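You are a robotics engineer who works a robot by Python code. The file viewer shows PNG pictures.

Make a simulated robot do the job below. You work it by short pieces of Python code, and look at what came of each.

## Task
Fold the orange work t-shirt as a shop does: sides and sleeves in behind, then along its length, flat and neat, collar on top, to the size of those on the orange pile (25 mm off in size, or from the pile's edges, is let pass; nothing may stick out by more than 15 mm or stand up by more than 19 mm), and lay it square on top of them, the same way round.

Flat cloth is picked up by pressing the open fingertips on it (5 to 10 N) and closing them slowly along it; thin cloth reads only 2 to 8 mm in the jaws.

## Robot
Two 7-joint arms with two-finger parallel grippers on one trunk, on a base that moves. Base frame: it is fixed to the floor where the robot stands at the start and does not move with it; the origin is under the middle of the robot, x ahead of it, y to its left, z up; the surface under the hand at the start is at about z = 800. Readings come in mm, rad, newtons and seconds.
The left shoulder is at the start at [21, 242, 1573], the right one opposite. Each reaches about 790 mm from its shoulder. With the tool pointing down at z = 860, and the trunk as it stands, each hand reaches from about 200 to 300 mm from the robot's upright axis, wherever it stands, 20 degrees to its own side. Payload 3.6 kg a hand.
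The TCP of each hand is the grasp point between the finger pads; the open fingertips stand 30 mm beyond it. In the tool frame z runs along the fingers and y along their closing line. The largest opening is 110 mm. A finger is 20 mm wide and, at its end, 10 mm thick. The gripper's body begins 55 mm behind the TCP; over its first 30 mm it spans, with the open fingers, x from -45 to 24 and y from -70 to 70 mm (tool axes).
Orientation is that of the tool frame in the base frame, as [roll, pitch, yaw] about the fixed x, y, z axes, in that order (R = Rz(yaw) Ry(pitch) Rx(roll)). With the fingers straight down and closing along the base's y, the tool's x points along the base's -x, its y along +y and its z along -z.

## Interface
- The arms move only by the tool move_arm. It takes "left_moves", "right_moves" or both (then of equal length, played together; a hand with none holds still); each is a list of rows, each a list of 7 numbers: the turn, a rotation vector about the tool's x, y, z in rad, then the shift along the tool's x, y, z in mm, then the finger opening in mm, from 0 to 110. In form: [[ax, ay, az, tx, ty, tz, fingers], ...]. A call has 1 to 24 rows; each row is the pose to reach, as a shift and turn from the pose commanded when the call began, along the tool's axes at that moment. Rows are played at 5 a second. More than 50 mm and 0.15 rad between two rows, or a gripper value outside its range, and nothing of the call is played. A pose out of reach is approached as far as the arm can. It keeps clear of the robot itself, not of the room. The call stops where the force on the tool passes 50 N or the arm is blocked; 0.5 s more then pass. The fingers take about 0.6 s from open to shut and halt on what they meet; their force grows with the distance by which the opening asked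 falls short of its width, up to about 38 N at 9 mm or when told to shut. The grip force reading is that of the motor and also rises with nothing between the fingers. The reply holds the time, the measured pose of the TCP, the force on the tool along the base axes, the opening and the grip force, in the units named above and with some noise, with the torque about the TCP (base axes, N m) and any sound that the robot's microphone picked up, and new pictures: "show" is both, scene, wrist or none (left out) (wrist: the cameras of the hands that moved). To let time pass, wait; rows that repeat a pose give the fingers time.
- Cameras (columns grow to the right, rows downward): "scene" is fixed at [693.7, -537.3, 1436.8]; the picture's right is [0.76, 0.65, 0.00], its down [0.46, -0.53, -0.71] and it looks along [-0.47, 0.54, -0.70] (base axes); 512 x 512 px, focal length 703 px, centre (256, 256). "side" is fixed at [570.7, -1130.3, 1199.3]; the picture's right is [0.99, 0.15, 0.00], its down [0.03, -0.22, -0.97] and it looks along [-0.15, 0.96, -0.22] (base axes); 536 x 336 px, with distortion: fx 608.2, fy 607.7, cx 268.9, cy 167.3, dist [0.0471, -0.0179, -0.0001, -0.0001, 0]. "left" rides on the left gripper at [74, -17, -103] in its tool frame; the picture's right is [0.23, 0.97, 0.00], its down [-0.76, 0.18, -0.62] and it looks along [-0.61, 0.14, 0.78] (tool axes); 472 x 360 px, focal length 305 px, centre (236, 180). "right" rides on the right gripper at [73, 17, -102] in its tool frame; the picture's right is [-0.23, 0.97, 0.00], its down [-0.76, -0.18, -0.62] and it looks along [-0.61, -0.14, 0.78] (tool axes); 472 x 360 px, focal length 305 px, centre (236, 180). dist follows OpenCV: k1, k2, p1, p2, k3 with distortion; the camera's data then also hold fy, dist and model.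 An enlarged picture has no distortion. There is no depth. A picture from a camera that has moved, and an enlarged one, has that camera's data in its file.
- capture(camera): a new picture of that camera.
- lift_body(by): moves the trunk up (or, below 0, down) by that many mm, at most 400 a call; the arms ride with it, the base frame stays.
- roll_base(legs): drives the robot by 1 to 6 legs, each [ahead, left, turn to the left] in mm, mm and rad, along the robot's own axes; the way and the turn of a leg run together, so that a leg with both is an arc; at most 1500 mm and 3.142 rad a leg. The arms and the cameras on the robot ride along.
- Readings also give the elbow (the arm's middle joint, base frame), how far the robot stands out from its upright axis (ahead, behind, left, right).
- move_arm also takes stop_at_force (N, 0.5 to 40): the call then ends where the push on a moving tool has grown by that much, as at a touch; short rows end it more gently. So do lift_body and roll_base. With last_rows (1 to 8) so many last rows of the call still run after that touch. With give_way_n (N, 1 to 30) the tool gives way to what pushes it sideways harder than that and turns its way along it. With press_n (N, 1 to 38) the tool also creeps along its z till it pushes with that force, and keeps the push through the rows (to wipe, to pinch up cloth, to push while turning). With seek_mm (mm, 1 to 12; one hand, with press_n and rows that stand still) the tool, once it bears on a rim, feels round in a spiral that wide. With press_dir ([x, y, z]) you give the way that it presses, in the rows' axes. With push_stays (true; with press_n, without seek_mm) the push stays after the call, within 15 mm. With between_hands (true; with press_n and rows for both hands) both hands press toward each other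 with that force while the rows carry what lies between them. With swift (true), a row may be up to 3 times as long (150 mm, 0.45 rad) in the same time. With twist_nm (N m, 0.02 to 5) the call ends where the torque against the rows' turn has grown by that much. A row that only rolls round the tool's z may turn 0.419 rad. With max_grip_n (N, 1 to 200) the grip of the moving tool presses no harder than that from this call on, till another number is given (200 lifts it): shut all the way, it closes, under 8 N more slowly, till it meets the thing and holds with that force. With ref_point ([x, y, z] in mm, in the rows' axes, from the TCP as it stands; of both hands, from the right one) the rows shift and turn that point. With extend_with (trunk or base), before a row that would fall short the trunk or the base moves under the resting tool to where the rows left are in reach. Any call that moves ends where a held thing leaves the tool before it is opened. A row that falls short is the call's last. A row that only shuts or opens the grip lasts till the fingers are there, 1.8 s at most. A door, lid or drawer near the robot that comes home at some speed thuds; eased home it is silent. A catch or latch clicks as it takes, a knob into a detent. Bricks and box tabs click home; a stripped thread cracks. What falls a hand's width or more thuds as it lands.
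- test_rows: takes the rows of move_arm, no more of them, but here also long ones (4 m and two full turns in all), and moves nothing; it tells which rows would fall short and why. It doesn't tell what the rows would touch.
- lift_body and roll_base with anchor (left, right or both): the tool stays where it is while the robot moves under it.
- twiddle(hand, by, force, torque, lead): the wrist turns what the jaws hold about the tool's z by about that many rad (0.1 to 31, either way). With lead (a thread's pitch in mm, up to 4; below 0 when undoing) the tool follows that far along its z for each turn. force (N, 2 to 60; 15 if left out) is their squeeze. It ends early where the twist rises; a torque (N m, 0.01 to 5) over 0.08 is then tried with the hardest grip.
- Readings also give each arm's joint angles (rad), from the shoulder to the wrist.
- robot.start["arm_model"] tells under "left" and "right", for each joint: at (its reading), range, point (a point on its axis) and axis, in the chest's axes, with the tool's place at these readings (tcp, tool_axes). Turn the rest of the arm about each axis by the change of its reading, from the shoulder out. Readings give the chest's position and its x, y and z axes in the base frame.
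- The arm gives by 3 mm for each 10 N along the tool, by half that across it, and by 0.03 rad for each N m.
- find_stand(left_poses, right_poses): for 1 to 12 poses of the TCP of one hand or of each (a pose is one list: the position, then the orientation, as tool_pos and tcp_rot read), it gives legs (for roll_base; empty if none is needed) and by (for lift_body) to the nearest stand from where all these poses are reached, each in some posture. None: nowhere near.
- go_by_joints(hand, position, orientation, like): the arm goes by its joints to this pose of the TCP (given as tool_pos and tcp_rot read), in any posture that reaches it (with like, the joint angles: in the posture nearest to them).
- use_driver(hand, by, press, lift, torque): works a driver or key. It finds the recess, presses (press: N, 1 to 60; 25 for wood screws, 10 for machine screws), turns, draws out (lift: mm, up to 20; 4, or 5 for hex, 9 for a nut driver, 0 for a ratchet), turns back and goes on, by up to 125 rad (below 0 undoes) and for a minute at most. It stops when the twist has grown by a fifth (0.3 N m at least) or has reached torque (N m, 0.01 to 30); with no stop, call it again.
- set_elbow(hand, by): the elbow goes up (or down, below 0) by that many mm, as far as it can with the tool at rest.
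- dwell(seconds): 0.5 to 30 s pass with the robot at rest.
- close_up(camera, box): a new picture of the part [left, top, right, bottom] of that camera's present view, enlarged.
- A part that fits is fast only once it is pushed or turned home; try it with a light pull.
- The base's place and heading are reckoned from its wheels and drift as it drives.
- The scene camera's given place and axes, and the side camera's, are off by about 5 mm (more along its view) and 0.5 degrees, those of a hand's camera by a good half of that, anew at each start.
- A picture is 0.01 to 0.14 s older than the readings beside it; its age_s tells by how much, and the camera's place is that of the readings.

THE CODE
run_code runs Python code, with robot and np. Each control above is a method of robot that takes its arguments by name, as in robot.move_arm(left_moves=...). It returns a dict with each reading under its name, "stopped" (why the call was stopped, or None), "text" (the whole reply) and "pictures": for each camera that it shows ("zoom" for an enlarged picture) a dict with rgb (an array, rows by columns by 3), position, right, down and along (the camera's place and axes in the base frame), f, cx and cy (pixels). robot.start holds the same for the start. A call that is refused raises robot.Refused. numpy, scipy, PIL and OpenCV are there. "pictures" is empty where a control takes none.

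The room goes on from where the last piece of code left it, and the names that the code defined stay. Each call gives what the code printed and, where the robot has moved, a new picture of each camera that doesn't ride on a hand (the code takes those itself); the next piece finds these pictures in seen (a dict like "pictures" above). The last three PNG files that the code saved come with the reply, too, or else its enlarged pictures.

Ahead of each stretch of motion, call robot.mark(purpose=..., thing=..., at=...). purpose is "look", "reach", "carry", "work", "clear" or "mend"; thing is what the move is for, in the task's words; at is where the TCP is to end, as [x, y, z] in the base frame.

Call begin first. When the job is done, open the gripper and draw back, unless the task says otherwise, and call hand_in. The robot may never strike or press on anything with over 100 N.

Request:
begin()

```text
The code runs in /workdir/runs/start0.
clock: 0.0
left_tool_pos: [348.2, -6.0, 1059.7]
left_tcp_rot: [-3.136, 0.0, 3.14]
left_contact_force: [0.0, 0.0, 0.0]
left_wrist_torque: [0.0, 0.0, 0.0]
left_gripper_width: 110.0
left_gripper_force: 0.0
left_joint angles: [0.293, -0.129, -0.717, 1.243, 0.698, -1.873, 1.314]
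left_elbow: [130.1, 181.9, 1286.1]
right_tool_pos: [348.2, -325.0, 1078.6]
right_tcp_rot: [-3.14, -0.003, -3.136]
right_contact_force: [0.0, 0.0, 0.0]
right_wrist_torque: [0.0, 0.0, 0.0]
right_gripper_width: 110.0
right_gripper_force: 0.0
right_joint angles: [0.077, -0.035, 0.3, 1.627, 2.374, 2.087, 2.124]
right_elbow: [72.0, -238.9, 1263.9]
trunk travel left (down, up): [-686.0, 77.0]
robot x, y, heading: [-0.7, -1.2, -0.003]
stands out: [410.0, 280.0, 300.0, 390.0]
chest position: [1.0, -0.2, 1573.2]
chest axes: [[1.0, 0.0, -0.0018], [0.0, 1.0, 0.0001], [0.0018, -0.0001, 1.0]]
at 0 s; pictures: scene, side
```

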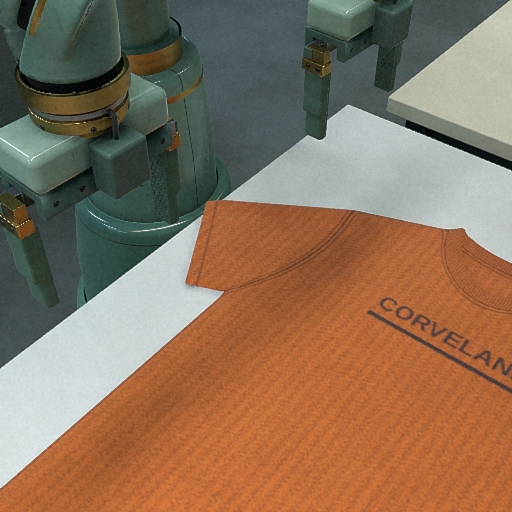

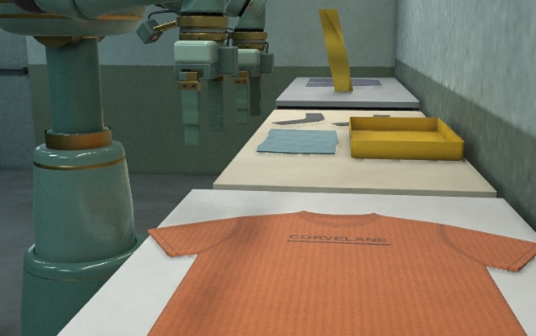

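```python
from PIL import Image
import json
print(robot.start.keys())
for k,v in robot.start.items():
    if k not in('pictures','text'): print(k, v)
P={}
for c in ['left','right','scene','side']:
    r=robot.capture(camera=c)
    p=r['pictures'][c]; P[c]=p
    print(c,{k:v for k,v in p.items() if k!='rgb'})
Image.fromarray(P['left']['rgb']).resize((944,720)).save('l.png')
Image.fromarray(P['right']['rgb']).resize((944,720)).save('r.png')
Image.fromarray(P['side']['rgb']).resize((1072,672)).save('s.png')
```

```text
dict_keys(['stopped', 'text', 'clock', 'left_tool_pos', 'left_tcp_rot', 'left_contact_force', 'left_wrist_torque', 'left_gripper_width', 'left_gripper_force', 'left_joint angles', 'left_elbow', 'right_tool_pos', 'right_tcp_rot', 'right_contact_force', 'right_wrist_torque', 'right_gripper_width', 'right_gripper_force', 'right_joint angles', 'right_elbow', 'trunk travel left (down, up)', 'robot x, y, heading', 'stands out', 'chest position', 'chest axes', 'pictures', 'arm_model'])
stopped None
clock 0.0
left_tool_pos [348.2, -6.0, 1059.7]
left_tcp_rot [-3.136, 0.0, 3.14]
left_contact_force [0.0, 0.0, 0.0]
left_wrist_torque [0.0, 0.0, 0.0]
left_gripper_width 110.0
left_gripper_force 0.0
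left_joint angles [0.293, -0.129, -0.717, 1.243, 0.698, -1.873, 1.314]
left_elbow [130.1, 181.9, 1286.1]
right_tool_pos [348.2, -325.0, 1078.6]
right_tcp_rot [-3.14, -0.003, -3.136]
right_contact_force [0.0, 0.0, 0.0]
right_wrist_torque [0.0, 0.0, 0.0]
right_gripper_width 110.0
right_gripper_force 0.0
right_joint angles [0.077, -0.035, 0.3, 1.627, 2.374, 2.087, 2.124]
right_elbow [72.0, -238.9, 1263.9]
trunk travel left (down, up) [-686.0, 77.0]
robot x, y, heading [-0.7, -1.2, -0.003]
stands out [410.0, 280.0, 300.0, 390.0]
chest position [1.0, -0.2, 1573.2]
chest axes [[1.0, 0.0, -0.0018], [0.0, 1.0, 0.0001], [0.0018, -0.0001, 1.0]]
arm_model {'left': {'at': [0.29409, -0.12933, -0.71768, 1.24198, 0.69796, -1.87221, 1.31371], 'range': [[-1.15192, 2.96706], [-0.40143, 2.56563], [-2.56563, 2.56563], [0.03491, 2.51327], [-2.86234, 2.86234], [-2.86234, 2.86234], [-3.00197, 3.00197]], 'point': [[19.6, 173.8, 0.2], [19.6, 241.9, 0.2], [46.5, 229.8, -88.6], [129.6, 182.6, -287.1], [200.3, 124.5, -318.2], [347.6, -4.6, -322.7], [347.7, -4.9, -377.7]], 'axis': [[0.0, -1.0, 0.0001], [0.957, 0.0, 0.2901], [-0.2877, 0.1291, 0.949], [-0.6575, -0.7471, -0.0977], [-0.752, 0.6588, 0.0228], [-0.8387, -0.2154, 0.5002], [-0.0014, 0.0057, 1.0]], 'slides': [False, False, False, False, False, False, False], 'tcp': [347.9, -5.6, -512.7], 'tool_axes': [[-1.0, 0.0023, -0.0014], [0.0023, 1.0, -0.0057], [0.0014, -0.0057, -1.0]]}, 'right': {'at': [0.07679, -0.03473, 0.29985, 1.6263, 2.37312, 2.08654, 2.12337], 'range': [[-1.15192, 2.96706], [-0.40143, 2.56563], [-2.56563, 2.56563], [0.03491, 2.51327], [-2.86234, 2.86234], [-2.86234, 2.86234], [-3.00197, 3.00197]], 'point': [[19.6, -173.5, 0.3], [19.6, -241.5, 0.3], [26.8, -238.3, -93.0], [71.4, -239.4, -308.8], [162.5, -266.2, -326.7], [348.1, -324.3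, -303.5], [348.0, -324.4, -358.5]], 'axis': [[0.0, -1.0, 0.0001], [-0.997, 0.0, -0.077], [0.077, 0.0346, -0.9964], [-0.292, -0.9548, -0.0557], [0.9476, -0.2967, 0.1185], [0.7338, 0.457, -0.5027], [-0.002, -0.0023, -1.0]], 'slides': [False, False, False, False, False, False, False], 'tcp': [347.7, -324.7, -493.5], 'tool_axes': [[-1.0, -0.005, 0.002], [-0.005, 1.0, -0.0023], [-0.002, -0.0023, -1.0]]}}
left {'position': array([ 275.3,  -22.8, 1162.2]), 'right': array([-0.2251,  0.9744, -0.0052]), 'down': array([0.7616, 0.1793, 0.6229]), 'along': array([ 0.6077,  0.1362, -0.7824]), 'f': 304.7, 'cx': 236.0, 'cy': 180.0, 'age_s': 0.054}
right {'position': array([ 274.7, -307.4, 1181.1]), 'right': array([ 0.2227,  0.9749, -0.0027]), 'down': array([ 0.7643, -0.1728,  0.6214]), 'along': array([ 0.6053, -0.1404, -0.7835]), 'f': 304.7, 'cx': 236.0, 'cy': 180.0, 'age_s': 0.052}
scene {'position': array([ 693.7, -537.3, 1436.8]), 'right': array([0.7562, 0.6544, 0.    ]), 'down': array([ 0.458 , -0.5292, -0.7142]), 'along': array([-0.4674,  0.5401, -0.6999]), 'f': 703.4, 'cx': 256.0, 'cy': 256.0, 'age_s': 0.047}
side {'position': array([  570.7, -1130.3,  1199.3]), 'right': array([0.988 , 0.1546, 0.    ]), 'down': array([ 0.0344, -0.2199, -0.9749]), 'along': array([-0.1507,  0.9632, -0.2226]), 'f': 608.2, 'cx': 268.9, 'cy': 167.3, 'fy': 607.7, 'dist': array([ 0.0471, -0.0179, -0.0001, -0.0001,  0.    ]), 'model': 'radial', 'age_s': 0.04}
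at 0 s; pictures: l.png, r.png, s.png
```

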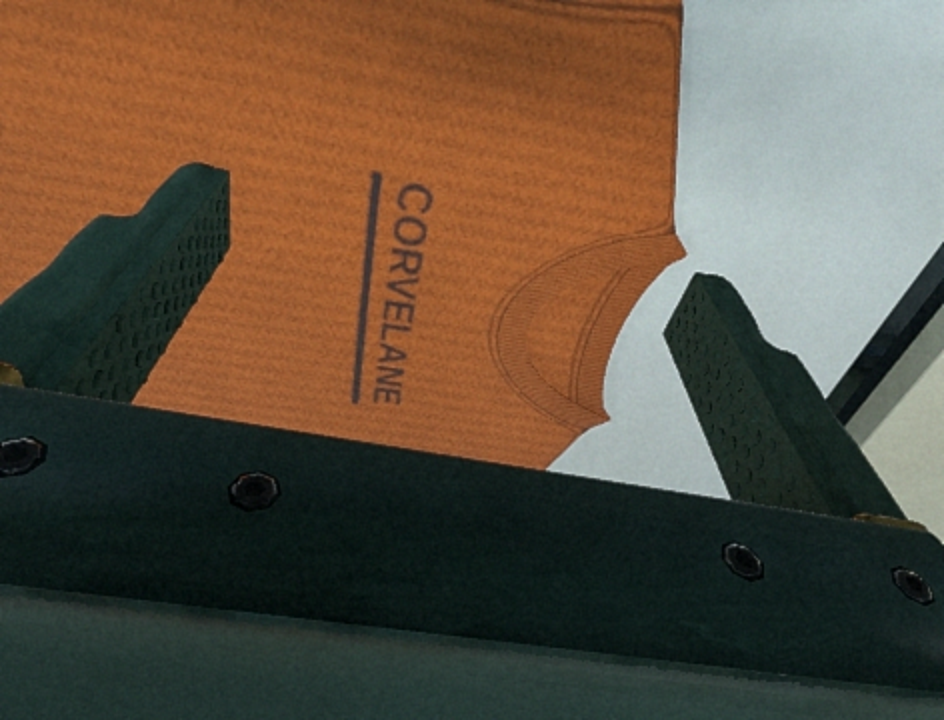

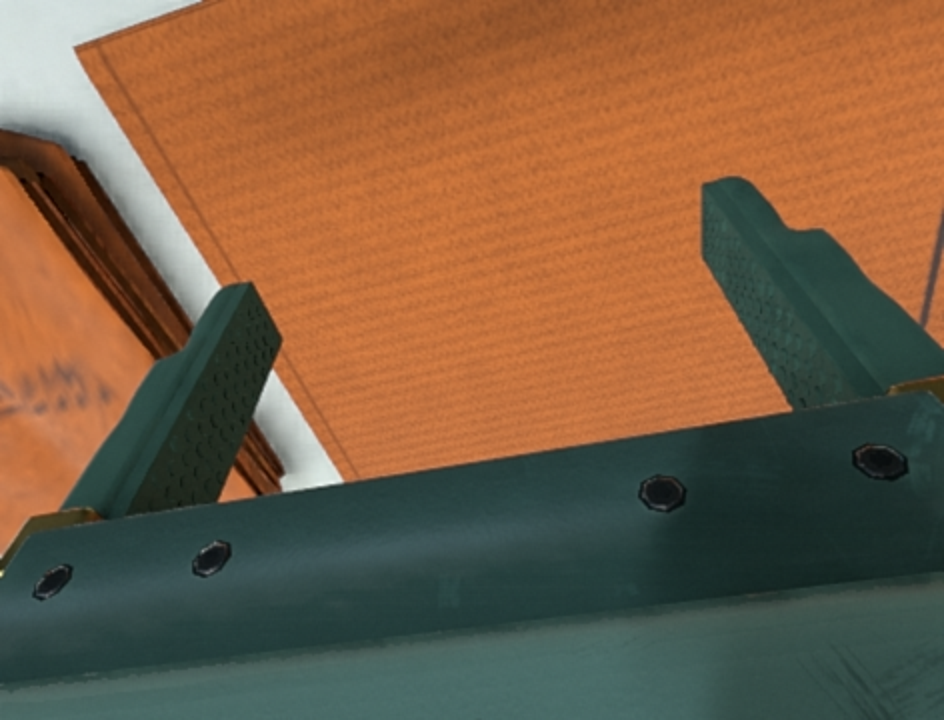

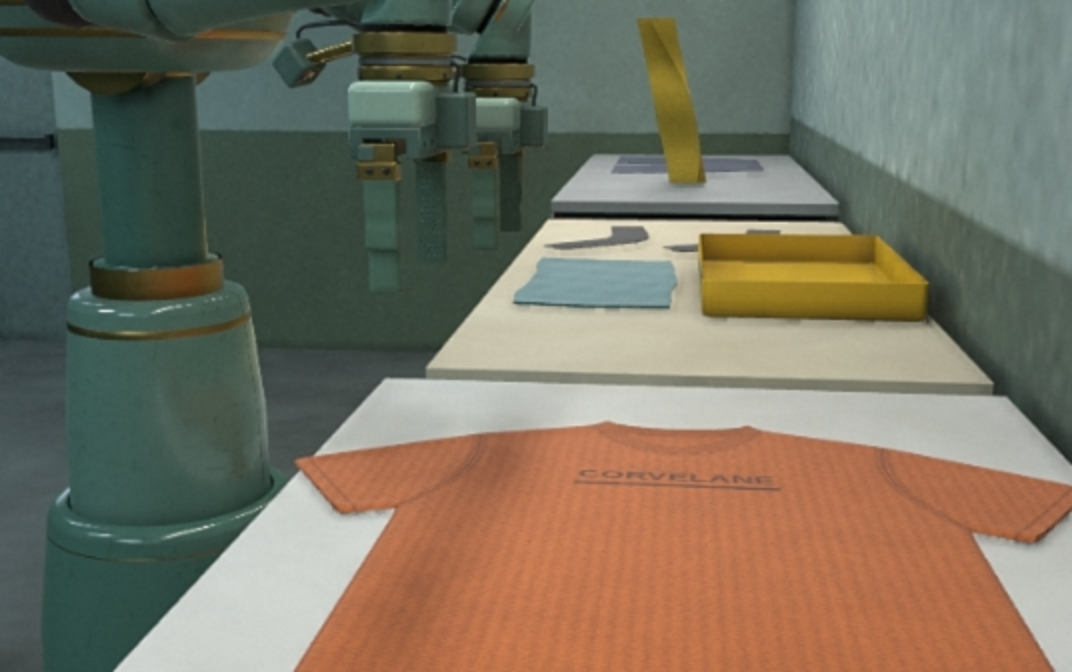

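```python
import cv2
from PIL import ImageDraw
def proj(p,X):
    X=np.asarray(X,float)
    d=X-np.array(p['position'])
    x=d@np.array(p['right']);y=d@np.array(p['down']);z=d@np.array(p['along'])
    z=np.where(z<1e-3,1e-3,z)
    a=x/z;b=y/z
    if p.get('dist') is not None:
        k1,k2,p1,p2,k3=p['dist'];r2=a*a+b*b
        r2c=np.minimum(r2,1.0)
        s=1+k1*r2c+k2*r2c**2+k3*r2c**3
        a,b=a*s+2*p1*a*b+p2*(r2+2*a*a), b*s+p1*(r2+2*b*b)+2*p2*a*b
    return np.stack([p['f']*a+p['cx'],p.get('fy',p['f'])*b+p['cy']],-1)
def ray(p,u,v):
    a=(u-p['cx'])/p['f'];b=(v-p['cy'])/p.get('fy',p['f'])
    if p.get('dist') is not None:
        k1,k2,p1,p2,k3=p['dist'];a0,b0=a,b
        for _ in range(8):
            r2=a*a+b*b;s=1+k1*r2+k2*r2**2;a=a0/s;b=b0/s
    d=a*np.array(p['right'])+b*np.array(p['down'])+np.array(p['along'])
    return d/np.linalg.norm(d)
def hit(p,u,v,z=800):
    d=ray(p,u,v);o=np.array(p['position']);return o+d*(z-o[2])/d[2]
def ortho(p,x0=150,x1=1150,y0=-1100,y1=400,z=800,s=1.0,grid=100):
    # picture: up = +x, left = +y
    xs=np.arange(x1,x0,-1/s);ys=np.arange(y1,y0,-1/s)
    Y,X=np.meshgrid(ys,xs)
    uv=proj(p,np.stack([X,Y,np.full_like(X,z)],-1)).astype(np.float32)
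    im=cv2.remap(np.ascontiguousarray(p['rgb']),uv[...,0]-0.5,uv[...,1]-0.5,cv2.INTER_CUBIC)
    return im
def addgrid(im,x0=150,x1=1150,y0=-1100,y1=400,s=1.0,grid=100):
    im=im.copy();ov=im.copy()
    for x in range(int(np.ceil(x0/grid)*grid),int(x1)+1,grid):
        r=int(round((x1-x)*s));cv2.line(ov,(0,r),(im.shape[1],r),(0,255,255),1)
    for y in range(int(np.ceil(y0/grid)*grid),int(y1)+1,grid):
        c=int(round((y1-y)*s));cv2.line(ov,(c,0),(c,im.shape[0]),(0,255,255),1)
    im=cv2.addWeighted(im,0.65,ov,0.35,0)
    for x in range(int(np.ceil(x0/grid)*grid),int(x1)+1,grid):
        r=int(round((x1-x)*s));cv2.putText(im,str(x),(2,r-2),0,0.4,(0,0,255),1)
    for y in range(int(np.ceil(y0/grid)*grid),int(y1)+1,grid):
        c=int(round((y1-y)*s));cv2.putText(im,str(y),(c+2,12),0,0.4,(0,0,255),1)
    return im
def osave(p,name,x0=150,x1=1150,y0=-1100,y1=400,z=800,s=0.7,grid=100):
    im=addgrid(ortho(p,x0,x1,y0,y1,z,s),x0,x1,y0,y1,s,grid);Image.fromarray(im).save(name);return im
osave(P['side'],'a.png');osave(P['scene'],'b.png')
a=ortho(P['left'],s=.7);b=ortho(P['right'],s=.7)
c=a.copy();c[:,int(.7*560):]=b[:,int(.7*560):]
Image.fromarray(addgrid(c,s=.7)).save('c.png')
```

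```text
at 0 s; pictures: a.png, b.png, c.png
```

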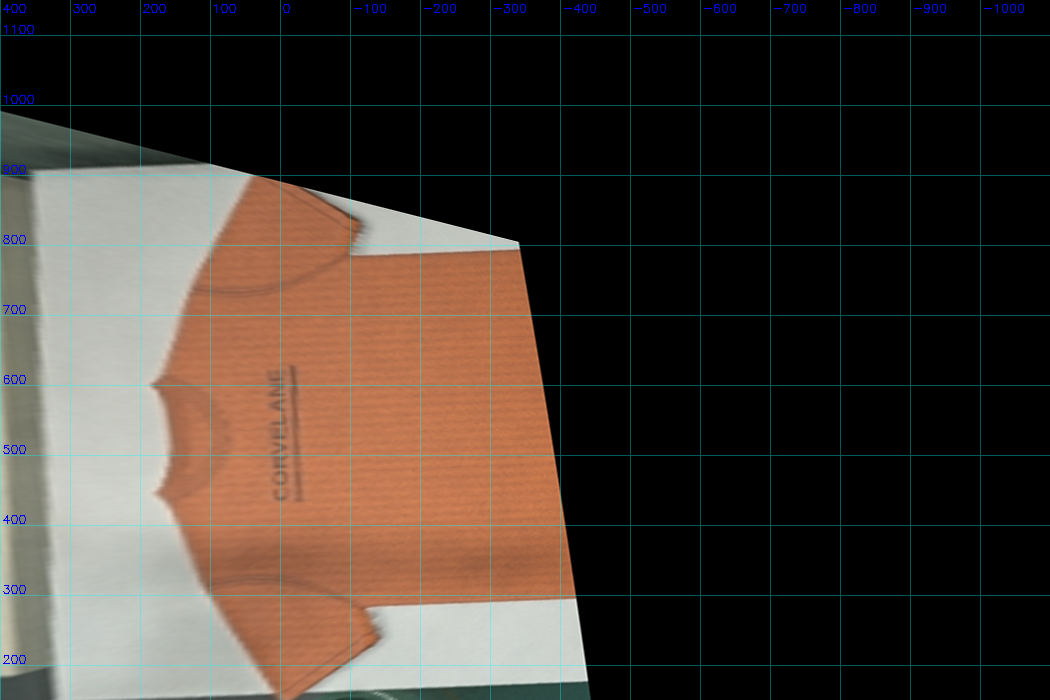

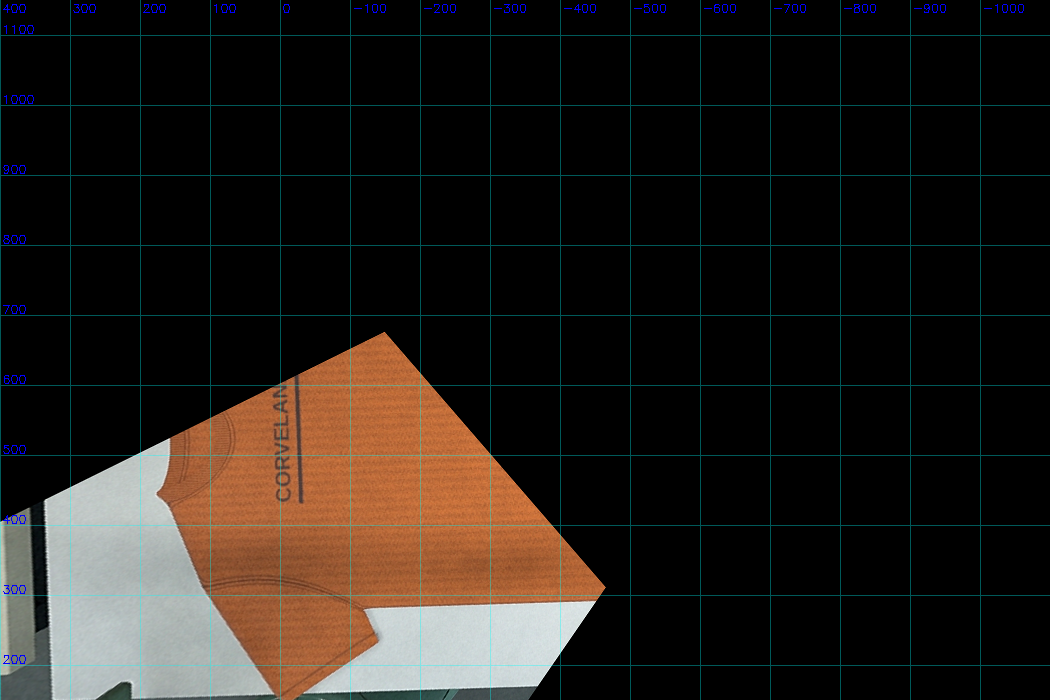

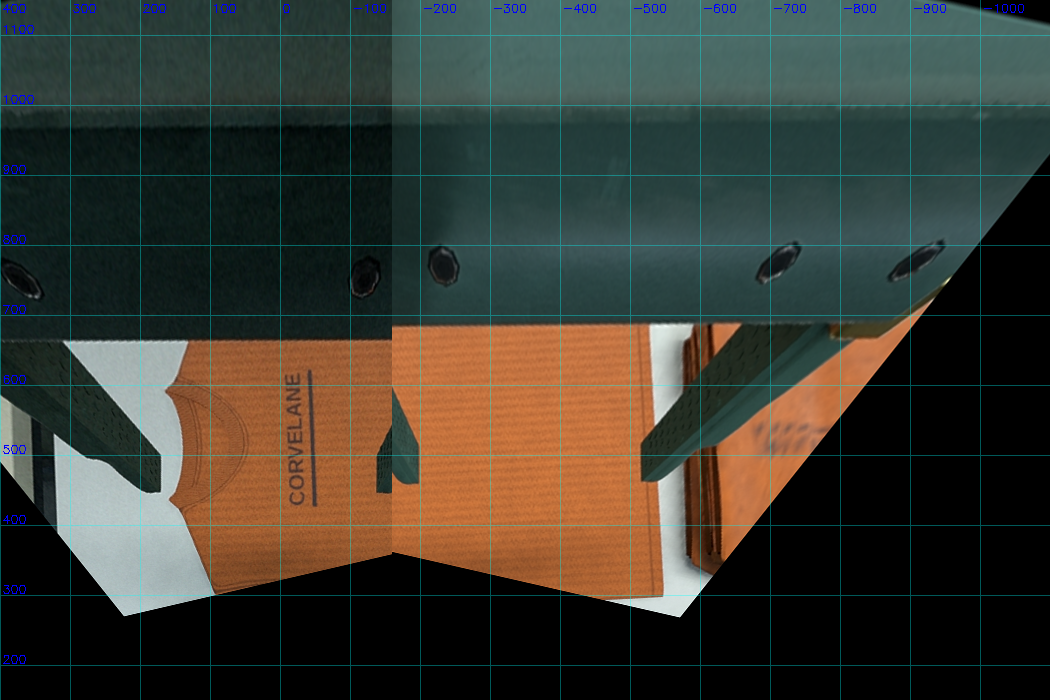

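```python
a=robot.close_up(camera='scene',box=[170,180,300,310])['pictures']['zoom']
b=robot.close_up(camera='right',box=[0,0,200,280])['pictures']['zoom']
c=robot.close_up(camera='left',box=[230,90,370,240])['pictures']['zoom']
print(a['rgb'].shape,b['rgb'].shape,c['rgb'].shape)
```

```text
(512, 512, 3) (360, 472, 3) (360, 472, 3)
at 0 s; pictures: 006_zoom.png, 007_zoom.png, 008_zoom.png
```

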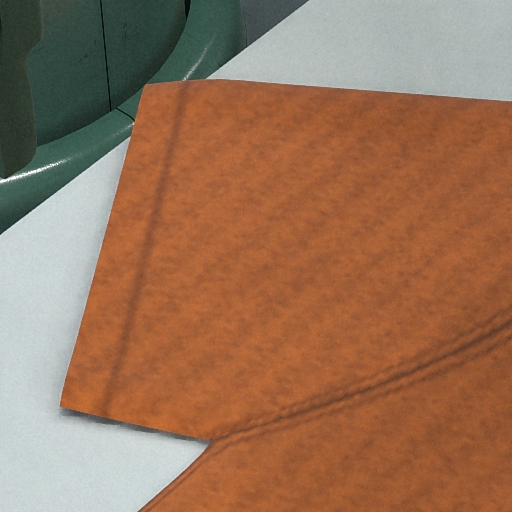

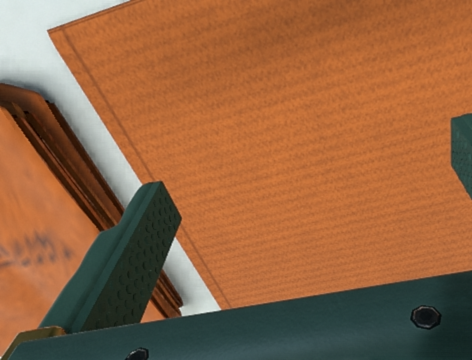

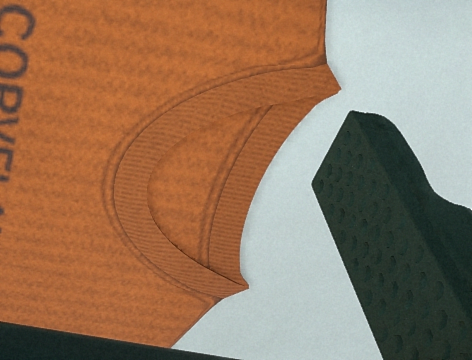

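```python
a=robot.close_up(camera='scene',box=[427,220,512,305])['pictures']['zoom']
b=robot.close_up(camera='side',box=[135,215,225,271])['pictures']['zoom']
c=robot.close_up(camera='side',box=[285,195,395,264])['pictures']['zoom']
d=robot.close_up(camera='right',box=[0,10,100,86])['pictures']['zoom']
e=robot.close_up(camera='right',box=[0,140,160,262])['pictures']['zoom']
f=robot.close_up(camera='side',box=[446,225,536,281])['pictures']['zoom']
def sheet(ims,name,cols=2,w=None):
    ims=[Image.fromarray(i) if isinstance(i,np.ndarray) else i for i in ims]
    W=max(i.width for i in ims);H=max(i.height for i in ims);rows=(len(ims)+cols-1)//cols
    S=Image.new('RGB',(W*cols,H*rows))
    for k,i in enumerate(ims):S.paste(i,((k%cols)*W,(k//cols)*H))
    S.save(name)
sheet([x['rgb'] for x in (a,b,c,d,e,f)],'a.png',3)
```

```text
at 0 s; pictures: a.png
```

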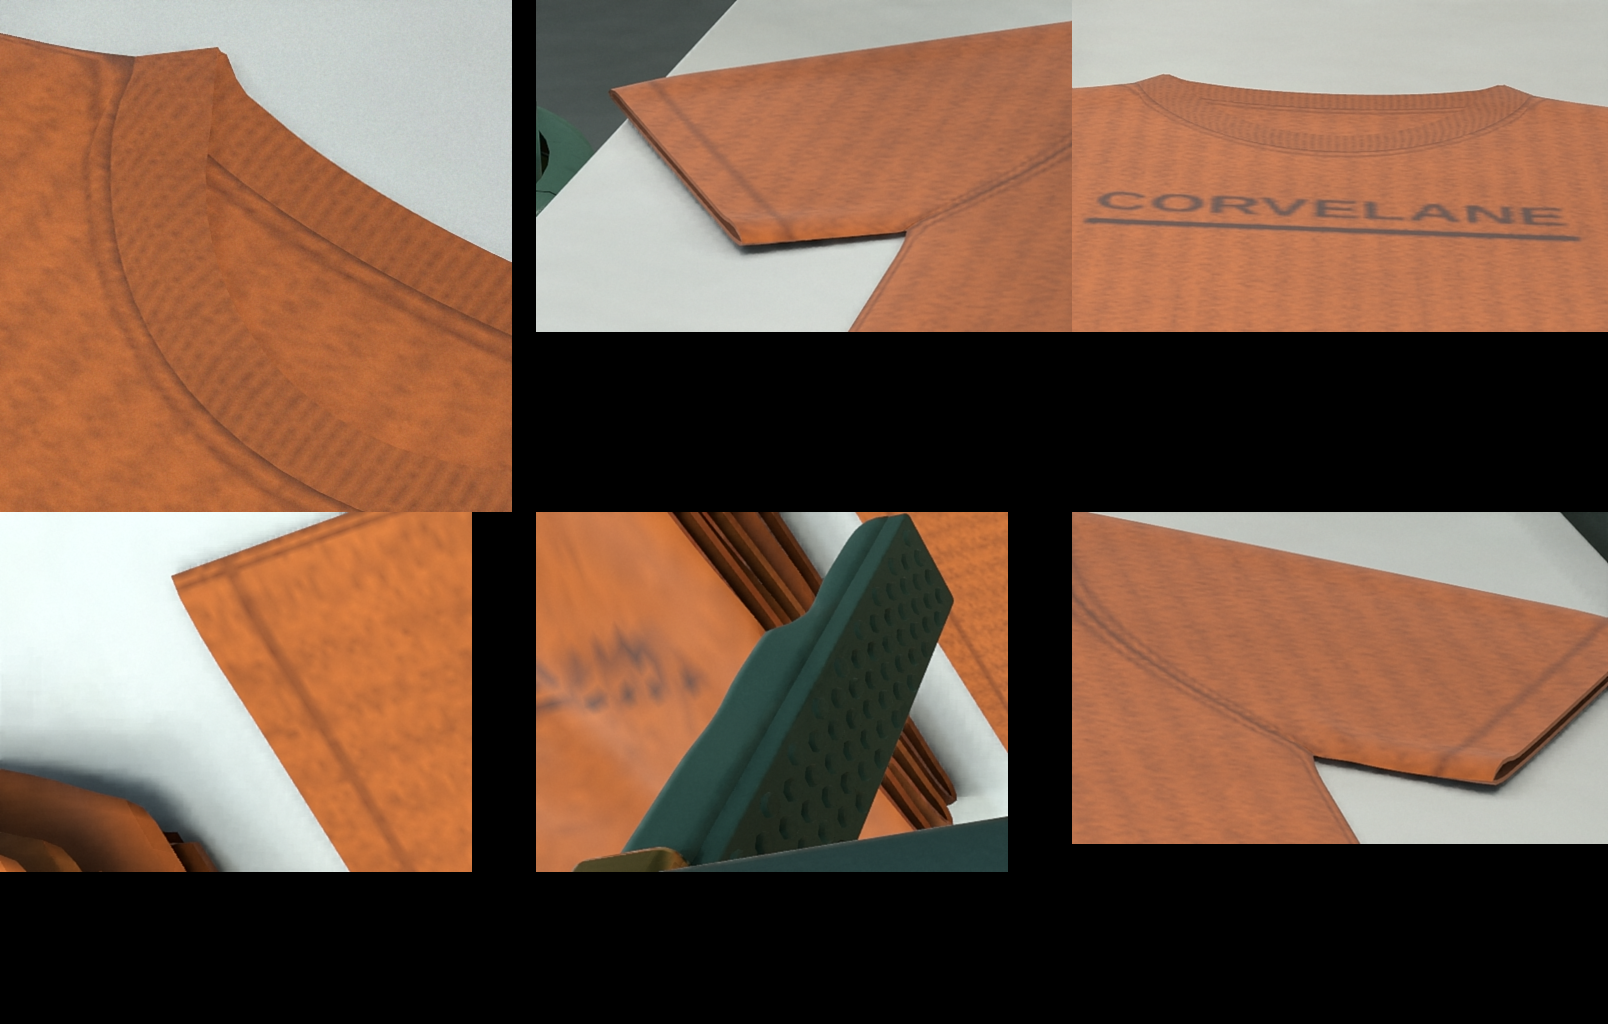

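```python
import time
from scipy.spatial.transform import Rotation as Ro, Slerp
from scipy.optimize import least_squares
AM=robot.start['arm_model']
def fk(h,q,full=False):
    m=AM[h];R=np.eye(3);t=np.zeros(3);pts=[]
    for i in range(7):
        p=np.array(m['point'][i]);a=np.array(m['axis'][i]);a=a/np.linalg.norm(a)
        pts.append(R@p+t)
        Ri=Ro.from_rotvec(a*(q[i]-m['at'][i])).as_matrix()
        t=R@(p-Ri@p)+t;R=R@Ri
    T=np.array(m['tool_axes']).T
    if full:return R@np.array(m['tcp'])+t,R@T,pts
    return R@np.array(m['tcp'])+t,R@T
def ik(h,pos,R,q0,chest=(0,0,1573),head=0):
    Rz=Ro.from_euler('z',head).as_matrix()
    pc=Rz.T@(np.array(pos,float)-np.array(chest));Rc=Rz.T@R
    lo,hi=np.array(AM[h]['range']).T
    q0=np.clip(q0,lo+.06,hi-.06)
    def f(q):
        p,r=fk(h,q);return np.r_[p-pc,200*Ro.from_matrix(r@Rc.T).as_rotvec(),0.5*(q-q0)]
    s=least_squares(f,q0,bounds=(lo+.05,hi-.05),max_nfev=60)
    return s.x,np.linalg.norm(s.fun[:6])
def Rtool(yaw=0,fwd=0,side=0):
    # yaw (deg) about z from the start orientation; then fwd: fingers lean toward +x; side: fingers lean toward +y
    R0=np.diag([-1.,1,-1])
    return Ro.from_euler('x',side,degrees=True).as_matrix()@Ro.from_euler('y',-fwd,degrees=True).as_matrix()@Ro.from_euler('z',yaw,degrees=True).as_matrix()@R0
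print(Rtool(0,30)[:,2],Rtool(0,0,30)[:,2],Rtool(-90)[:,0])
# outline points
sc=P['scene'];sd=P['side'];L=P['left'];Rr=P['right']
def tri(obs):
    A=np.zeros((3,3));b=np.zeros(3)
    for p,u,v in obs:
        d=ray(p,u,v);M=np.eye(3)-np.outer(d,d);A+=M;b+=M@np.array(p['position'])
    X=np.linalg.solve(A,b)
    return X.round(1),[ (proj(p,X)-[u,v]).round(1) for p,u,v in obs]
print('bar near end',tri([(sc,368,311),(sd,287,240.7),(L,188,86)]))
print('collar near',tri([(sc,463.3,228),(sd,304.2,210.2),(L,343.5,128.5)]))
print('collar far',tri([(sd,373.5,212.5),(L,305,209.5)]))
print('sleeve tip',tri([(sc,206.8,201.5),(sd,147.5,229.8)]))
print('armpit',tri([(sc,223.5,291.7),(sd,197.3,254)]))
print('cuff low',tri([(sc,185.7,283.3),(sd,169.7,256)]))
print('table corner',tri([(sc,348,105),(sd,192.5,189.3)]))
print('next table corner',tri([(sc,387,97),(sd,213,183.5)]))
print('hem near corner',hit(Rr,37,23.3,802),'hem',hit(Rr,172,241,802))
print('far armpit',hit(sd,486.5,266.2,802),'far cuff',hit(sd,517.5,271,805),'far side',hit(sd,531,335,802),'near side',hit(sd,147,335,802),hit(sc,0,489,802))
```

```text
[ 0.5        0.        -0.8660254] [ 0.         0.5       -0.8660254] [-2.22044605e-16  1.00000000e+00  0.00000000e+00]
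bar near end (array([432.1, -43.4, 807.1]), [array([-5.7,  3.1]), array([-1.7, -0.4]), array([3.9, 7.2])])
collar near (array([444.5, 166.2, 802.9]), [array([-3.9,  2.8]), array([-1.3,  0.6]), array([2.5, 6.1])])
collar far (array([595.8, 166.3, 802.4]), [array([-1.7,  1.7]), array([0.2, 3.2])])
sleeve tip (array([147.2, -10.6, 802.5]), [array([0.2, 0.2]), array([-0.1, -0.1])])
armpit (array([ 280.3, -119.7,  800. ]), [array([0.5, 0.5]), array([-0.4, -0.2])])
cuff low (array([ 235.6, -140.8,  801.4]), [array([0.2, 0.3]), array([-0.2, -0.1])])
table corner (array([145. , 330. , 796.2]), [array([-0.5, -0.6]), array([0.4, 0.3])])
next table corner (array([183.4, 389.5, 798.5]), [array([-0.2, -0.2]), array([0.1, 0.1])])
hem near corner [ 297.6919277  -544.31139065  802.        ] hem [ 684.31281324 -526.02125297  802.        ]
far armpit [ 785.93705694 -103.49686415  802.        ] far cuff [ 830.72852856 -124.48174367  805.        ] far side [ 798.21540928 -342.51941932  802.        ] near side [ 296.57241672 -423.61747026  802.        ] [ 293.14974028 -451.45804895  802.        ]
at 0 s; pictures: none, as the robot has not moved
```

```python
np.set_printoptions(precision=2,suppress=True,linewidth=160)
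qL0=np.array(robot.start['left_joint angles']);qR0=np.array(robot.start['right_joint angles'])
def chain(h,seq,q,verbose=True,n=6):
    # seq: list of (name,tip position relative to base,R,zs)
    prev=None
    for nm,tip,R,zs in seq:
        pos=np.array(tip,float)-30*R[:,2]
        if prev is None: q,e=ik(h,pos,R,q,(0,0,zs))
        else:
            sl=Slerp([0,1],Ro.from_matrix([prev[1],R]))
            for t in np.linspace(0,1,n+1)[1:]:
                q,e=ik(h,prev[0]+(pos-prev[0])*t,sl(t).as_matrix(),q,(0,0,prev[2]+(zs-prev[2])*t))
        prev=(pos,R,zs)
        if verbose:
            el=fk(h,q,True)[2][3]+[0,0,zs]
            print(h,nm.ljust(10),'err %.1f'%e,q,'elbow',el.round())
    return q
for zs in (1330,1260):
  for cam in (1,-1):
    print('zs',zs,'camera','out' if cam==1 else 'in')
    for h,sg,q,p0 in (('left',1,qL0,[348,-6,1030]),('right',-1,qR0,[348,-325,1048])):
        yw=-90*sg*cam
        seq=[('start',p0,Rtool(),1573),('over',[480,320*sg,900],Rtool(yw,15),zs),('drag0',[640,320*sg,802],Rtool(yw,30),zs),('pinch',[520,320*sg,802],Rtool(yw,0),zs),
             ('lift',[500,320*sg,1100],Rtool(yw,30),zs),('top',[720,320*sg,1330],Rtool(yw,75),zs),('mid',[480,320*sg,1080],Rtool(yw,45),zs),('end',[220,320*sg,810],Rtool(yw,30),zs)]
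        chain(h,seq,q)
```

```text
zs 1330 camera out
left start      err 0.0 [ 0.3  -0.13 -0.72  1.23  0.69 -1.87  1.32] elbow [ 130.  181. 1286.]
left over       err 0.0 [ 0.48  0.7  -0.62  1.58  1.2  -1.65 -0.6 ] elbow [ 155.  430. 1120.]
left drag0      err 13.0 [ 0.91  0.18 -0.68  0.19  0.94 -0.59 -1.53] elbow [ 278.  281. 1157.]
left pinch      err 7.1 [ 0.99  0.16 -0.65  0.08  1.07 -1.28 -1.34] elbow [ 292.  273. 1179.]
left lift       err 164.8 [ 1.53  0.26 -1.52  0.08  2.29 -1.94 -1.15] elbow [ 329.  293. 1320.]
left top        err 93.5 [ 1.79  0.22 -2.27  0.08  2.81 -0.81 -1.73] elbow [ 326.  287. 1378.]
left mid        err 215.8 [ 1.47  0.35 -1.91  0.08  2.81 -1.73 -1.49] elbow [ 319.  324. 1289.]
left end        err 215.1 [ 0.19  0.45  0.9   0.08  1.57 -1.58 -2.95] elbow [  89.  398. 1067.]
right start      err 0.0 [ 0.08 -0.04  0.31  1.62  2.38  2.08  2.13] elbow [  72. -239. 1264.]
right over       err 0.0 [ 0.31  0.31 -0.08  1.57  2.81  1.96  1.01] elbow [ 140. -334. 1056.]
right drag0      err 13.0 [0.9  0.08 0.53 0.19 2.76 0.63 1.08] elbow [ 278. -281. 1157.]
right pinch      err 7.0 [0.98 0.12 0.26 0.08 2.61 1.29 1.05] elbow [ 292. -287. 1182.]
right lift       err 164.8 [ 1.5   0.23 -0.19  0.08  2.81  2.01  0.67] elbow [ 326. -306. 1336.]
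right top        err 93.4 [1.72 0.17 0.47 0.08 2.81 0.91 0.92] elbow [ 318. -307. 1402.]
right mid        err 215.7 [1.41 0.31 0.14 0.08 2.81 1.83 0.52] elbow [ 316. -341. 1312.]
right end        err 210.2 [ 0.11  0.34  2.34  0.08  2.81  1.57 -1.29] elbow [  32. -365. 1043.]
zs 1330 camera in
left start      err 0.0 [ 0.3  -0.13 -0.72  1.23  0.69 -1.87  1.32] elbow [ 130.  181. 1286.]
left over       err 0.0 [ 0.32  0.08  0.16  1.57  0.75 -2.02  2.09] elbow [ 146.  272. 1045.]
left drag0      err 13.0 [ 0.89  0.14 -0.1   0.19  0.46 -0.63  1.52] elbow [ 278.  281. 1157.]
left pinch      err 7.0 [ 0.98  0.14 -0.07  0.08  0.51 -1.29  1.78] elbow [ 293.  282. 1182.]
left lift       err 164.8 [ 1.5   0.21  0.13  0.08  0.67 -2.01  1.98] elbow [ 325.  311. 1336.]
left top        err 93.4 [ 1.72  0.19  0.    0.08  0.59 -0.91  1.43] elbow [ 318.  300. 1404.]
left mid        err 215.7 [ 1.42  0.34 -0.63  0.08  1.57 -1.8   1.69] elbow [ 320.  329. 1308.]
left end        err 210.3 [ 0.04  0.36  0.11  0.08  2.81 -1.47 -0.38] elbow [  60.  356. 1041.]
right start      err 0.0 [ 0.08 -0.04  0.31  1.62  2.38  2.08  2.13] elbow [  72. -239. 1264.]
right over       err 53.5 [ 0.73 -0.35  1.04  1.54  1.95  2.06  2.95] elbow [ 231. -158. 1115.]
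right drag0      err 35.8 [ 1.2  -0.06  2.52  0.67  2.1   0.37  2.95] elbow [ 302. -240. 1195.]
right pinch      err 71.6 [ 1.4  -0.18  2.52  1.23  1.75  0.63  2.95] elbow [ 321. -203. 1254.]
right lift       err 7.9 [ 2.19 -0.35  2.52  1.95  1.67  0.85  2.79] elbow [ 276. -150. 1485.]
right top        err 0.0 [ 2.17 -0.3   2.41  1.4   2.31  0.76  2.61] elbow [ 282. -167. 1484.]
right mid        err 12.7 [ 2.07 -0.35  2.52  2.16  2.16  1.21  2.14] elbow [ 293. -150. 1454.]
right end        err 11.4 [ 1.04 -0.35  2.52  2.08  2.5   1.8   1.72] elbow [ 265. -150. 1158.]
zs 1260 camera out
left start      err 0.0 [ 0.3  -0.13 -0.72  1.23  0.69 -1.87  1.32] elbow [ 130.  181. 1286.]
left over       err 0.0 [ 0.49  0.68 -0.46  1.72  1.36 -1.98 -0.47] elbow [ 161.  428. 1052.]
left drag0      err 0.0 [ 0.8   0.34 -0.59  0.73  0.85 -1.01 -1.17] elbow [ 251.  331. 1068.]
left pinch      err 0.0 [ 0.73  0.4  -0.54  0.96  1.22 -1.85 -0.82] elbow [ 234.  350. 1059.]
left lift       err 0.0 [ 0.8   0.8  -0.41  1.97  1.7  -2.28 -0.16] elbow [ 199.  459. 1122.]
left top        err 0.0 [ 1.25  0.48 -0.43  1.32  0.82 -1.29 -0.93] elbow [ 296.  375. 1197.]
left mid        err 0.0 [ 0.47  0.94 -0.31  2.24  1.26 -1.81 -0.31] elbow [ 130.  488. 1102.]
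left end        err 0.0 [-0.84  0.81 -0.09  2.35  0.37 -1.08 -0.52] elbow [-123.  465. 1093.]
right start      err 0.0 [ 0.08 -0.04  0.31  1.62  2.38  2.08  2.13] elbow [  72. -239. 1264.]
right over       err 0.0 [ 0.4   0.42 -0.15  1.72  2.8   2.22  0.99] elbow [ 157. -366. 1008.]
right drag0      err 0.0 [0.75 0.04 0.28 0.73 2.81 1.12 1.  ] elbow [ 252. -263. 1052.]
right pinch      err 0.0 [0.66 0.15 0.02 0.96 2.58 1.99 0.81] elbow [ 233. -287. 1035.]
right lift       err 0.0 [ 0.7   0.53 -0.14  1.97  2.6   2.71  0.77] elbow [ 216. -397. 1072.]
right top        err 0.0 [1.2  0.04 0.2  1.32 2.79 1.45 0.93] elbow [ 320. -261. 1174.]
right mid        err 0.0 [0.39 0.35 0.1  2.24 2.66 2.31 0.86] elbow [ 158. -351. 1001.]
right end        err 23.3 [-0.52 -0.35  0.48  2.37  2.81  1.64  0.5 ] elbow [-107. -147.  990.]
zs 1260 camera in
left start      err 0.0 [ 0.3  -0.13 -0.72  1.23  0.69 -1.87  1.32] elbow [ 130.  181. 1286.]
left over       err 0.0 [ 0.43 -0.05  0.3   1.72  0.79 -2.37  2.15] elbow [176. 235. 989.]
left drag0      err 0.0 [ 0.74  0.15 -0.01  0.73  0.48 -1.11  1.75] elbow [ 248.  288. 1051.]
left pinch      err 0.0 [ 0.67  0.07  0.17  0.96  0.6  -1.99  2.05] elbow [ 235.  269. 1035.]
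left lift       err 0.3 [ 0.89 -0.35  0.57  1.97  0.7  -2.81  2.07] elbow [ 267.  149. 1092.]
left top        err 0.0 [ 1.19  0.07  0.16  1.32  0.51 -1.44  1.8 ] elbow [ 319.  270. 1173.]
left mid        err 0.0 [ 0.58 -0.3   0.5   2.24  0.78 -2.46  1.91] elbow [ 208.  163. 1022.]
left end        err 0.0 [-0.58 -0.35  0.54  2.35  0.79 -1.5   1.34] elbow [-123.  149.  997.]
right start      err 0.0 [ 0.08 -0.04  0.31  1.62  2.38  2.08  2.13] elbow [  72. -239. 1264.]
right over       err 32.4 [ 0.68 -0.35  0.77  1.72  1.73  2.38  2.95] elbow [ 224. -153. 1040.]
right drag0      err 25.7 [ 1.42 -0.13  2.52  0.95  1.99  0.48  2.95] elbow [ 324. -219. 1189.]
right pinch      err 67.7 [ 1.58 -0.22  2.52  1.41  1.63  0.72  2.95] elbow [ 328. -191. 1241.]
right lift       err 9.1 [ 2.38 -0.35  2.52  1.97  1.43  0.85  2.95] elbow [ 243. -150. 1461.]
right top        err 0.0 [ 2.29 -0.28  2.42  1.32  2.06  0.67  2.86] elbow [ 264. -175. 1445.]
right mid        err 13.0 [ 2.31 -0.35  2.52  2.22  1.99  1.09  2.28] elbow [ 256. -150. 1445.]
right end        err 12.4 [ 1.2  -0.35  2.52  2.33  2.31  1.98  1.61] elbow [ 290. -150. 1130.]
at 0 s; pictures: none, as the robot has not moved
```

```python
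TH=np.radians(2.35)
U=np.array([np.cos(TH),np.sin(TH),0]);V=np.array([-np.sin(TH),np.cos(TH),0]);Z=np.array([0,0,1.])
RT=np.stack([U,V,Z],1)
def W(u,v,z): return u*U+v*V+z*Z
def T(X): return np.asarray(X,float)@RT
def RW(yaw=0,fwd=0,side=0): return RT@Rtool(yaw,fwd,side)
last=dict(robot.start)
def upd(r):
    global last
    last={**last,**{k:v for k,v in r.items() if k!='pictures'}};return r
def pose(h):
    return np.array(last[h+'_tool_pos'],float),Ro.from_euler('xyz',last[h+'_tcp_rot']).as_matrix()
def tip(h):
    p,R=pose(h);return p+30*R[:,2]
def rep(r=None):
    if r is not None: print('stopped:',r['stopped'],'clock',r['clock'])
    for h in('left','right'):
        p,R=pose(h)
        print(h,'tip(uvz)',T(tip(h)).round(1),'z',T(R[:,2]).round(2),'y',T(R[:,1]).round(2),'F',last[h+'_contact_force'],'w',last[h+'_gripper_width'],'gf',last[h+'_gripper_force'],'q',np.array(last[h+'_joint angles']).round(2))
    b=last['robot x, y, heading'];print('base',b,T([b[0],b[1],0]).round(1),'chest',last['chest position'])
    if r is not None:
        for ln in r['text'].split('\n'):
            if not any(ln.startswith(k) for k in('left_','right_','clock','trunk tr','robot x','stands out','chest ')) and ln.strip():print('  >',ln)
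def tortho(p,u0=100,u1=950,v0=-1100,v1=400,z=800,s=1.0):
    us=u1-np.arange(int((u1-u0)*s))/s;vs=v1-np.arange(int((v1-v0)*s))/s
    Vv,Uu=np.meshgrid(vs,us)
    X=np.stack([Uu,Vv,np.full_like(Uu,z)],-1)@RT.T
    uv=proj(p,X).astype(np.float32)
    return cv2.remap(np.ascontiguousarray(p['rgb']),uv[...,0]-0.5,uv[...,1]-0.5,cv2.INTER_CUBIC)
def tsave(p,name,u0=100,u1=950,v0=-1100,v1=400,z=800,s=0.8,grid=100):
    im=addgrid(tortho(p,u0,u1,v0,v1,z,s),u0,u1,v0,v1,s,grid)
    if name:Image.fromarray(im).save(name)
    return im
def cap(c): return robot.capture(camera=c)['pictures'][c]
def big(p,k=2): return Image.fromarray(p['rgb']).resize((int(p['rgb'].shape[1]*k),int(p['rgb'].shape[0]*k)),Image.BICUBIC)
robot.mark(purpose='reach',thing='orange work t-shirt',at=[370,-540,1078])
t0=time.time()
r=upd(robot.roll_base(legs=[[4,-219,0.044]]));rep(r);print(time.time()-t0)
R1=cap('right');L1=cap('left')
big(R1).save('a.png');tsave(R1,'b.png',u0=200,u1=800,v0=-1150,v1=-400,z=855,s=1.3)
```

```text
stopped: None clock 2.9
left tip(uvz) [ 347.6 -220.5 1029.3] z [-0.   -0.01 -1.  ] y [ 0.    1.   -0.01] F [0.1, 0.2, -0.1] w 110.0 gf 0.1 q [ 0.37 -0.05 -0.87  1.24  0.83 -1.84  1.41]
right tip(uvz) [ 346.2 -539.3 1049. ] z [-0. -0. -1.] y [-0.  1. -0.] F [-0.4, 0.3, 0.1] w 110.0 gf 0.1 q [ 0.08 -0.04  0.3   1.62  2.37  2.09  2.12]
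base [7.1, -215.8, 0.039] [  -1.8 -215.9    0. ] chest [8.9, -213.2, 1573.4]
1.7858421802520752
at 3 s; pictures: scene, side, a.png, b.png
```

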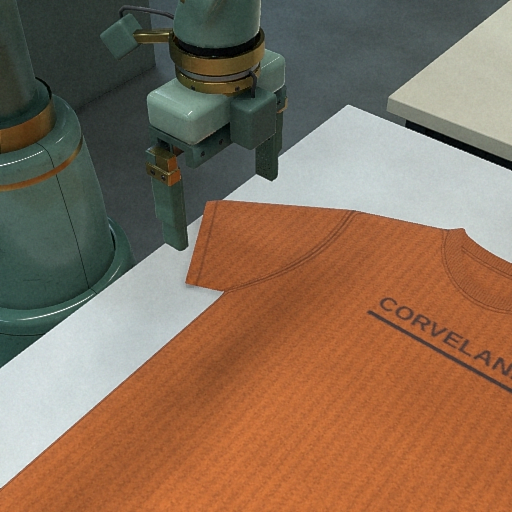

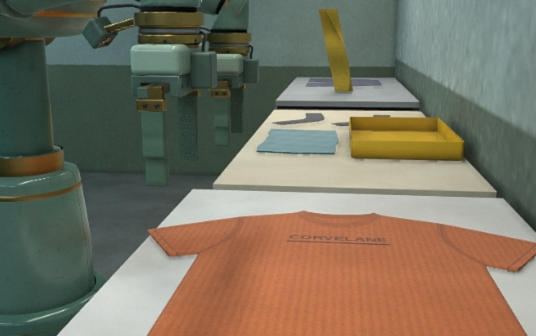

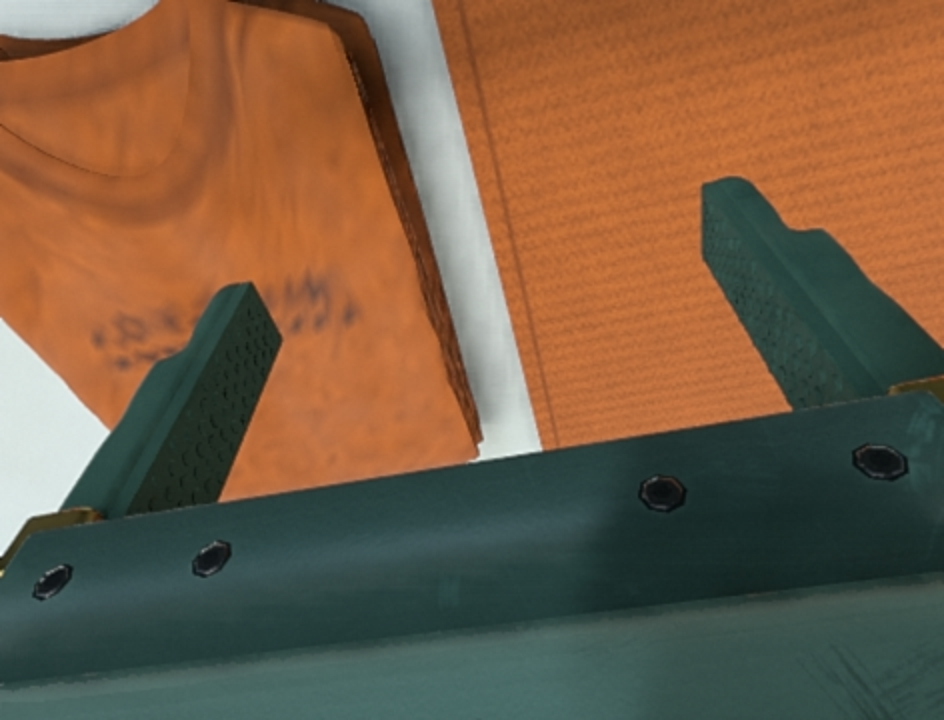

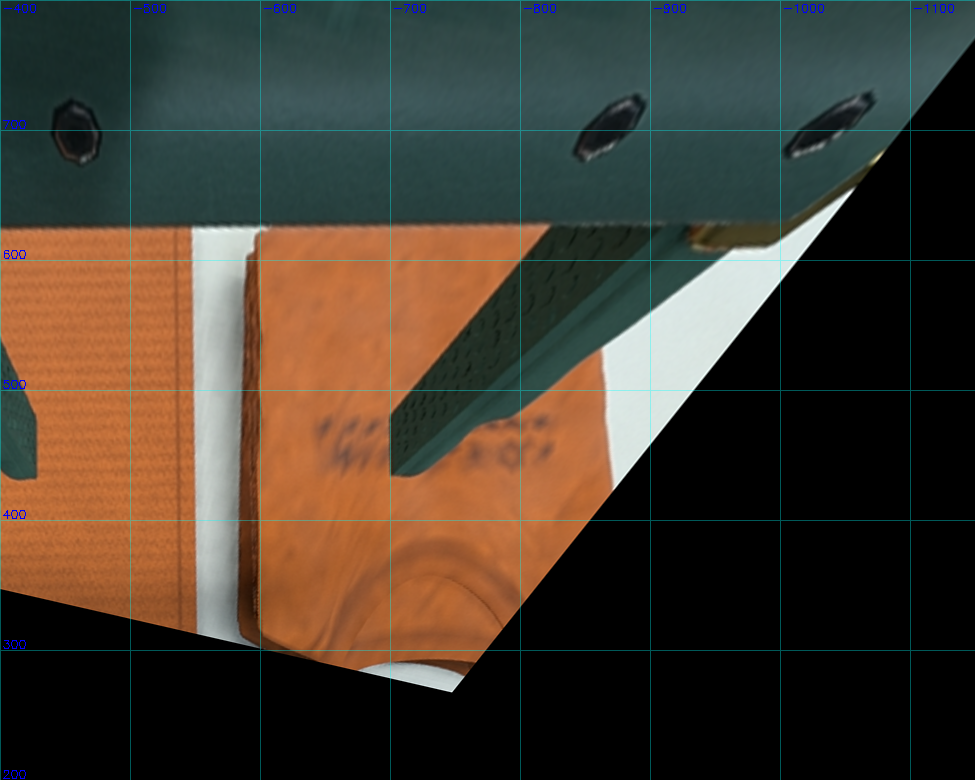

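```python
print(tri([(P['right'],106/2,396/2),(R1,350/2,316/2)]))
print(tri([(P['right'],75/2,378/2),(R1,318/2,292/2)]))
for z in (840,):
    a=tsave(P['right'],None,250,700,-950,-500,z,1.6,50);b=tsave(R1,None,250,700,-950,-500,z,1.6,50)
    sheet([a,b],'a.png')
zz=robot.close_up(camera='right',box=[0,0,260,198])['pictures']['zoom']
z2=robot.close_up(camera='right',box=[170,150,290,242])['pictures']['zoom']
sheet([big(zz,1.5),big(z2,1.5)],'b.png')
```

```text
(array([ 500.1, -629.7,  854.5]), [array([-0.2, -0.6]), array([0.2, 0.7])])
(array([ 482.7, -646.2,  849.2]), [array([-0.5, -1.1]), array([0.4, 1.2])])
at 3 s; pictures: a.png, b.png
```

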